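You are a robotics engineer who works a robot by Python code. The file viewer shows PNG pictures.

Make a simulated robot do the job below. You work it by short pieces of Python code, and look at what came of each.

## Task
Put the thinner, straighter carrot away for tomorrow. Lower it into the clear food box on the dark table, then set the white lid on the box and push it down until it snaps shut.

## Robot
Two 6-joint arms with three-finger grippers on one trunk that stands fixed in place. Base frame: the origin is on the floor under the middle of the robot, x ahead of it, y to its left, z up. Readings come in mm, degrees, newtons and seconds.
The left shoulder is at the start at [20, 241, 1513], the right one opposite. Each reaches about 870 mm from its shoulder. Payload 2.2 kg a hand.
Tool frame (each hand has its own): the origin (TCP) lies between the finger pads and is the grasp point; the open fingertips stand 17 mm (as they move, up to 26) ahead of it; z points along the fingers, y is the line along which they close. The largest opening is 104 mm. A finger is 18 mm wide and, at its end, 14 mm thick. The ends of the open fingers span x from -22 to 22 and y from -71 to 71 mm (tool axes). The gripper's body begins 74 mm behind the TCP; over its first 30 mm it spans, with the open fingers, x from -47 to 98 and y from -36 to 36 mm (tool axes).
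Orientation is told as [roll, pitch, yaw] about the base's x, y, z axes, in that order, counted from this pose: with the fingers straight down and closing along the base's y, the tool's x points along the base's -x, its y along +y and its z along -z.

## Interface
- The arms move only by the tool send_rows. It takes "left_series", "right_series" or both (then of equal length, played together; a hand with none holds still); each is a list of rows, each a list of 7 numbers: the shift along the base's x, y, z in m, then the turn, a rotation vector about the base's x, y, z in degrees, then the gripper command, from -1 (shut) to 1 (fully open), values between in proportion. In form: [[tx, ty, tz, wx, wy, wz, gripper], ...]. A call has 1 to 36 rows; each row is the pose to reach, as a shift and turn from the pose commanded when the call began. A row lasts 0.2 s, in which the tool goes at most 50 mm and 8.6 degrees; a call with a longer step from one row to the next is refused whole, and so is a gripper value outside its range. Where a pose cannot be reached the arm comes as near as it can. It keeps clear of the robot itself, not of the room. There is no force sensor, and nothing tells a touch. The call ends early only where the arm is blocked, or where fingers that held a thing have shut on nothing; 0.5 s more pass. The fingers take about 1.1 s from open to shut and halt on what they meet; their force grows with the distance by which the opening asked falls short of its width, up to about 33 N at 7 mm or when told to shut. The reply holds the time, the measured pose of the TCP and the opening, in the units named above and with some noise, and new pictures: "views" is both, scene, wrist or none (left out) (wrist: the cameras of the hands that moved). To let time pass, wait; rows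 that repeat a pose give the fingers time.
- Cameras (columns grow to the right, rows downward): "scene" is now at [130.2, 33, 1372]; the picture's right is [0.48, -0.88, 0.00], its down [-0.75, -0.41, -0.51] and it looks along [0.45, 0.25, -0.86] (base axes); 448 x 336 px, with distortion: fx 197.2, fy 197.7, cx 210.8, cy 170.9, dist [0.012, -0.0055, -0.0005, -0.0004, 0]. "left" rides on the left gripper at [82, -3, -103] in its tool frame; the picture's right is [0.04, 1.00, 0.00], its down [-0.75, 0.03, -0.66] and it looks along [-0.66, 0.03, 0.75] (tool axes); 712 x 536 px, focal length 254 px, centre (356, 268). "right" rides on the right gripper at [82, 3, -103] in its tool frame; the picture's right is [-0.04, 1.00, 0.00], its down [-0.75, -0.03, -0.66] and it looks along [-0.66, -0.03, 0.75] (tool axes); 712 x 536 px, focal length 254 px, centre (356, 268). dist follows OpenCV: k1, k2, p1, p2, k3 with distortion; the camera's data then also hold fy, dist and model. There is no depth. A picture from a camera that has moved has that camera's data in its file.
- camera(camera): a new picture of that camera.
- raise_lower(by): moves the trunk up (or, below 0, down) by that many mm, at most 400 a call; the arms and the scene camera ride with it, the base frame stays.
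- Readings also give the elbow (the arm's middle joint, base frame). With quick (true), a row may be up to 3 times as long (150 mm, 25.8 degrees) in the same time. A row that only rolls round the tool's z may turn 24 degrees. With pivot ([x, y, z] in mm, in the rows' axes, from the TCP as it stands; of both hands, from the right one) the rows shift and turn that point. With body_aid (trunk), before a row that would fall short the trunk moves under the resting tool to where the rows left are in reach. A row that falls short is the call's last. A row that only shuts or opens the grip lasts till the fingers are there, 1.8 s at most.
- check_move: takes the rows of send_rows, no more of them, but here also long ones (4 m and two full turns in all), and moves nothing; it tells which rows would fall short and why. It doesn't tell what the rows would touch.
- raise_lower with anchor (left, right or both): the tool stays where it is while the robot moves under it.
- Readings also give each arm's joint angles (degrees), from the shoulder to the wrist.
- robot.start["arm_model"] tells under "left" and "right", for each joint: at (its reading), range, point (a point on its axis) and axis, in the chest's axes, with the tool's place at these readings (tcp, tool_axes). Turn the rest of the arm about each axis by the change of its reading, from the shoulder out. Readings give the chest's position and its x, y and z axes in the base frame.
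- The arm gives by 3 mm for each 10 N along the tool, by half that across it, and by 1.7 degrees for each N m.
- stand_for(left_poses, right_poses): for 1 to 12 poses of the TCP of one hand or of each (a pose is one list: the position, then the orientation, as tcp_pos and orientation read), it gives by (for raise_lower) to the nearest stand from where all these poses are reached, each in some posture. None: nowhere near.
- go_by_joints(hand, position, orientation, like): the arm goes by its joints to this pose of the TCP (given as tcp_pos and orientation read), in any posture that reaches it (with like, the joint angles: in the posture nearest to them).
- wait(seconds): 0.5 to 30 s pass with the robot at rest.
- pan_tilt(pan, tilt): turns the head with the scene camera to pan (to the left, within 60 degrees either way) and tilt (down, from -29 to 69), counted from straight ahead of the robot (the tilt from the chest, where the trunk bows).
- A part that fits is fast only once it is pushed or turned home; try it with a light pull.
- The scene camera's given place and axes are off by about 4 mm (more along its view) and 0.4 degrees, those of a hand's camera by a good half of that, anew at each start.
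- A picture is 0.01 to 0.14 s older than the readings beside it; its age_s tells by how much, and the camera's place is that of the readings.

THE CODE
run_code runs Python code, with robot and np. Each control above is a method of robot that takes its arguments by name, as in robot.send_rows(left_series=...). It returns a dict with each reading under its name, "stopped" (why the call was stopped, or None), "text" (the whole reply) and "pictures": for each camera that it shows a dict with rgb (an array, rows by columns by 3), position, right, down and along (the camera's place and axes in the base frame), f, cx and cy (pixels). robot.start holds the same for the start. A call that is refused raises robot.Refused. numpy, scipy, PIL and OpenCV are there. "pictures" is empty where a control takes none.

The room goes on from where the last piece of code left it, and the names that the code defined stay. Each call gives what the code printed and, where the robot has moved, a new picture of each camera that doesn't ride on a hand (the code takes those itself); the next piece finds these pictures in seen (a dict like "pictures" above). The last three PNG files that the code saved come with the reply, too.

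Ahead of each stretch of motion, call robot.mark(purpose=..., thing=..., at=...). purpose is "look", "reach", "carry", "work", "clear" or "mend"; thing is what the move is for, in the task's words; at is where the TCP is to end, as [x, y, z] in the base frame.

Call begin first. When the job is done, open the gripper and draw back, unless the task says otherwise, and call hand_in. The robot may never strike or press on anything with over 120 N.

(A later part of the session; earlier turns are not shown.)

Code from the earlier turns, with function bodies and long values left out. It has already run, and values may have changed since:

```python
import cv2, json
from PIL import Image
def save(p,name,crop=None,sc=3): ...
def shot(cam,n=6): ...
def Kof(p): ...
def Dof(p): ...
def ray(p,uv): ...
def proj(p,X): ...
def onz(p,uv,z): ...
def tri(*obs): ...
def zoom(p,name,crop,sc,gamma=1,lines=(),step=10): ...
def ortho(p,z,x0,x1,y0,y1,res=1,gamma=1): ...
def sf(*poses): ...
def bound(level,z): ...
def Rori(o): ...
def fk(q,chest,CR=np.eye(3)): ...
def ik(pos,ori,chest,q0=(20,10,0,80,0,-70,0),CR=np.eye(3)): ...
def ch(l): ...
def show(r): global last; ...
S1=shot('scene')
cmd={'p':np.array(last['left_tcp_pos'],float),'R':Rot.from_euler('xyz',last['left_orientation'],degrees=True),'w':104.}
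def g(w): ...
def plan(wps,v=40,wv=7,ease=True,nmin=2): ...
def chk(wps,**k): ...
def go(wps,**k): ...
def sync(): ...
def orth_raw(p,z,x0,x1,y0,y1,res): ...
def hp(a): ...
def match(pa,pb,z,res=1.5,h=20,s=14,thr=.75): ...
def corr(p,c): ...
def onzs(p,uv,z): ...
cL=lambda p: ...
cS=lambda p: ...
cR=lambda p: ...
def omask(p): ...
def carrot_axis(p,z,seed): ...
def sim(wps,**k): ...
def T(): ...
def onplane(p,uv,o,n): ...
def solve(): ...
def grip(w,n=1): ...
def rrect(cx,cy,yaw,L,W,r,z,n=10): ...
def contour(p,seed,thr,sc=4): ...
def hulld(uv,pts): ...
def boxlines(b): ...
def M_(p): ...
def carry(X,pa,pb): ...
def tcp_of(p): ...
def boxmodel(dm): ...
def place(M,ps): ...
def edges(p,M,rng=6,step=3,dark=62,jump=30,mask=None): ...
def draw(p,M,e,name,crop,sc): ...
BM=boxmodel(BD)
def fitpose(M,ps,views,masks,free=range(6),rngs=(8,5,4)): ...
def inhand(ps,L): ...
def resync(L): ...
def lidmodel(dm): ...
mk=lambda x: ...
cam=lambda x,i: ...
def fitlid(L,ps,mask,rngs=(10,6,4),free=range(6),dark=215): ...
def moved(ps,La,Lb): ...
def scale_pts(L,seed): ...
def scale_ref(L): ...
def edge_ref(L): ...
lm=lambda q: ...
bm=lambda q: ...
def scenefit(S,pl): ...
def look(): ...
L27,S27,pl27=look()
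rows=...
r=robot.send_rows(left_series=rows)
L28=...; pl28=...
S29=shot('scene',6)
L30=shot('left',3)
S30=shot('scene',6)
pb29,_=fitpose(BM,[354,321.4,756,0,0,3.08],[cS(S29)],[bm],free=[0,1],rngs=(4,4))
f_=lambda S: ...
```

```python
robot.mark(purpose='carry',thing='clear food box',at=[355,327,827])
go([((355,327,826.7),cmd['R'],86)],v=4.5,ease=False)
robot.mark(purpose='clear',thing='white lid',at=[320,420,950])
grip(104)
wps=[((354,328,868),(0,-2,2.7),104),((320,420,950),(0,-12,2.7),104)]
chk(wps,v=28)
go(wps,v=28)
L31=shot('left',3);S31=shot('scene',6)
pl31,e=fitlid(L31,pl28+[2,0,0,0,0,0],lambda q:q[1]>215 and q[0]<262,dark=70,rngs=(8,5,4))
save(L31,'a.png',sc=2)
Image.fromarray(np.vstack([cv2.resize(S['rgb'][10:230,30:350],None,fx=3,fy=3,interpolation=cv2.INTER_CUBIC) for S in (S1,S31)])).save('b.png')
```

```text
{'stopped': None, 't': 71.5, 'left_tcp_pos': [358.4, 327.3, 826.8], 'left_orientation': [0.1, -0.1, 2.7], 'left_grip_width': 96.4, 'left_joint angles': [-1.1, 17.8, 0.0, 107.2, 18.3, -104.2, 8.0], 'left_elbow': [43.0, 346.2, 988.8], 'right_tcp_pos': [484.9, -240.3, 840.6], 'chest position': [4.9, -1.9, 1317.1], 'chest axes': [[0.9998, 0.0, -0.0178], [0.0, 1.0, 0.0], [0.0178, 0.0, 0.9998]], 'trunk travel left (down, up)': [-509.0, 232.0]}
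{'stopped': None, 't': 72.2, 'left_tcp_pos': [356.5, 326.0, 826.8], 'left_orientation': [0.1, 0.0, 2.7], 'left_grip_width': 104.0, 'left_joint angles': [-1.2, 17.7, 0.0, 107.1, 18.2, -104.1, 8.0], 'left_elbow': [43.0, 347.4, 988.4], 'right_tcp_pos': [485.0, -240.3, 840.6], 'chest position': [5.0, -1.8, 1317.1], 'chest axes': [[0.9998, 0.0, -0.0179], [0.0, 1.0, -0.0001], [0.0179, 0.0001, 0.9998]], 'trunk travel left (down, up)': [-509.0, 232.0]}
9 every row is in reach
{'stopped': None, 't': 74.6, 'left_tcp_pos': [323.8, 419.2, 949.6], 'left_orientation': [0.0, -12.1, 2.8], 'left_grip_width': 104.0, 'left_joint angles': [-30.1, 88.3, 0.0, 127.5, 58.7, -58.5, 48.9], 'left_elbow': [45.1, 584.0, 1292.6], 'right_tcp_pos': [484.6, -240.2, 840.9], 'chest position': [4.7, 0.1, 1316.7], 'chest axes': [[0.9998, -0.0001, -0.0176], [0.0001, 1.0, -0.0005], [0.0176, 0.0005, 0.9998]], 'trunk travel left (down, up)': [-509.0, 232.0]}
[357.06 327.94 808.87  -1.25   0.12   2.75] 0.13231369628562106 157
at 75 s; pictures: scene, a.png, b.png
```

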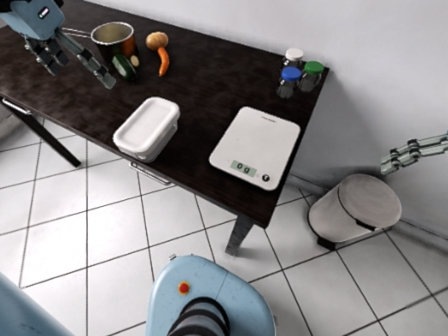

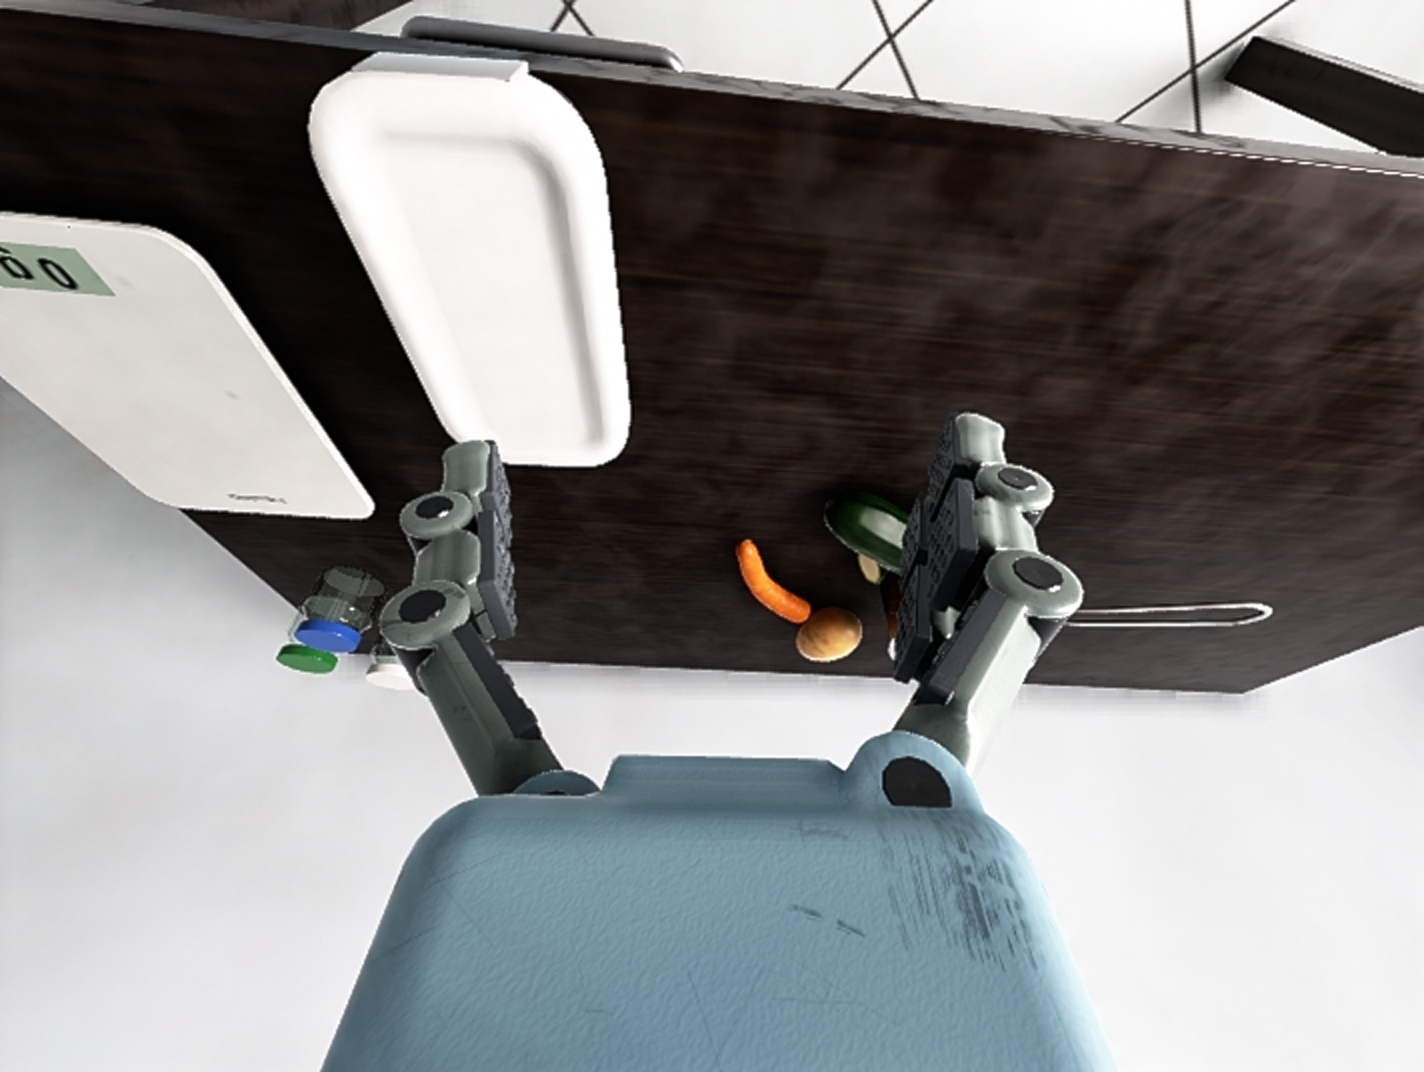

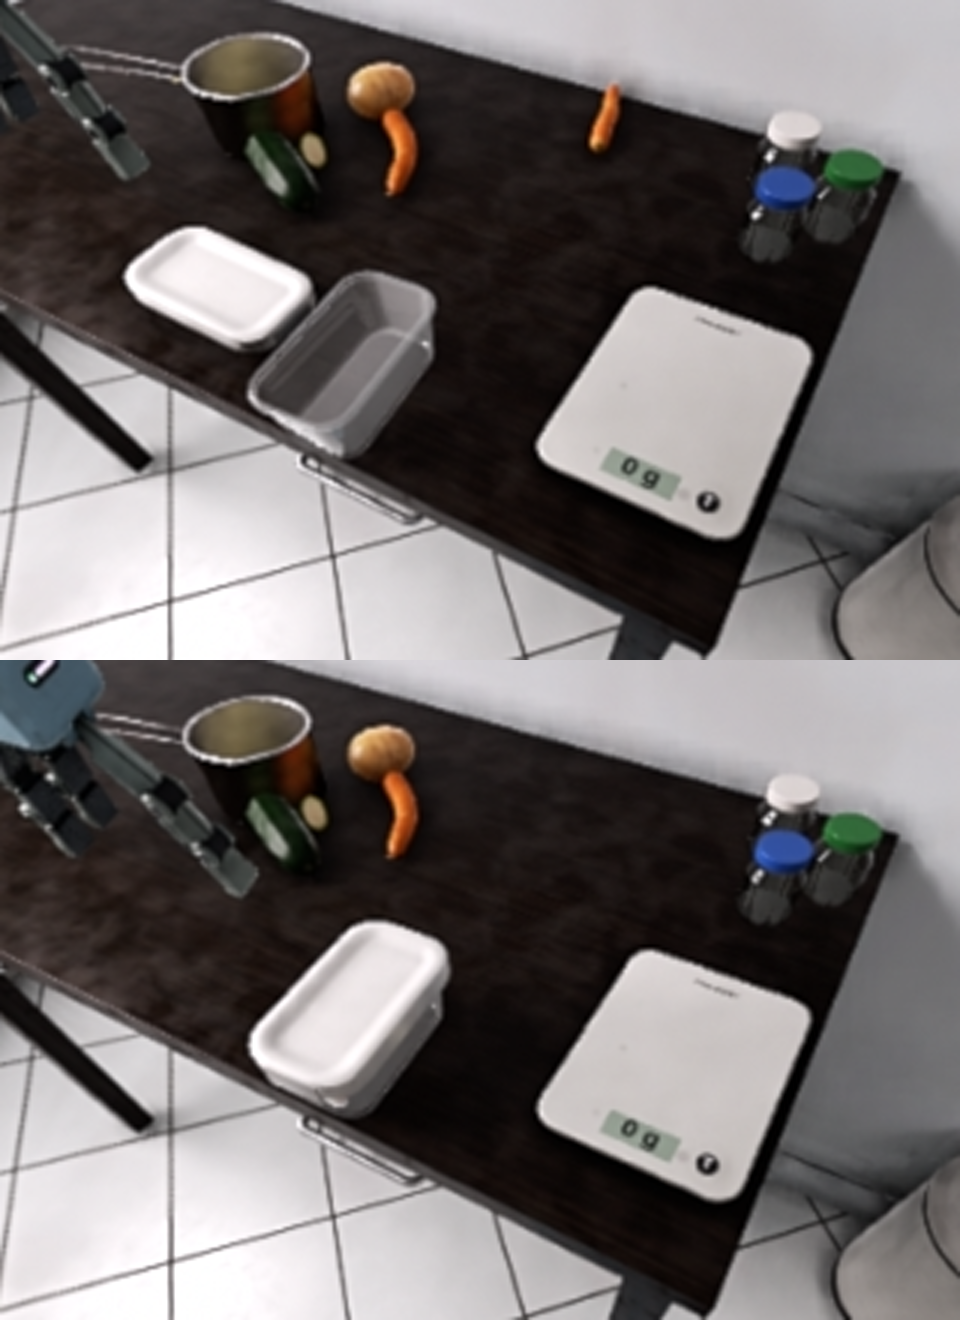

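Request:
hand_in()

```text
Handed in.
```

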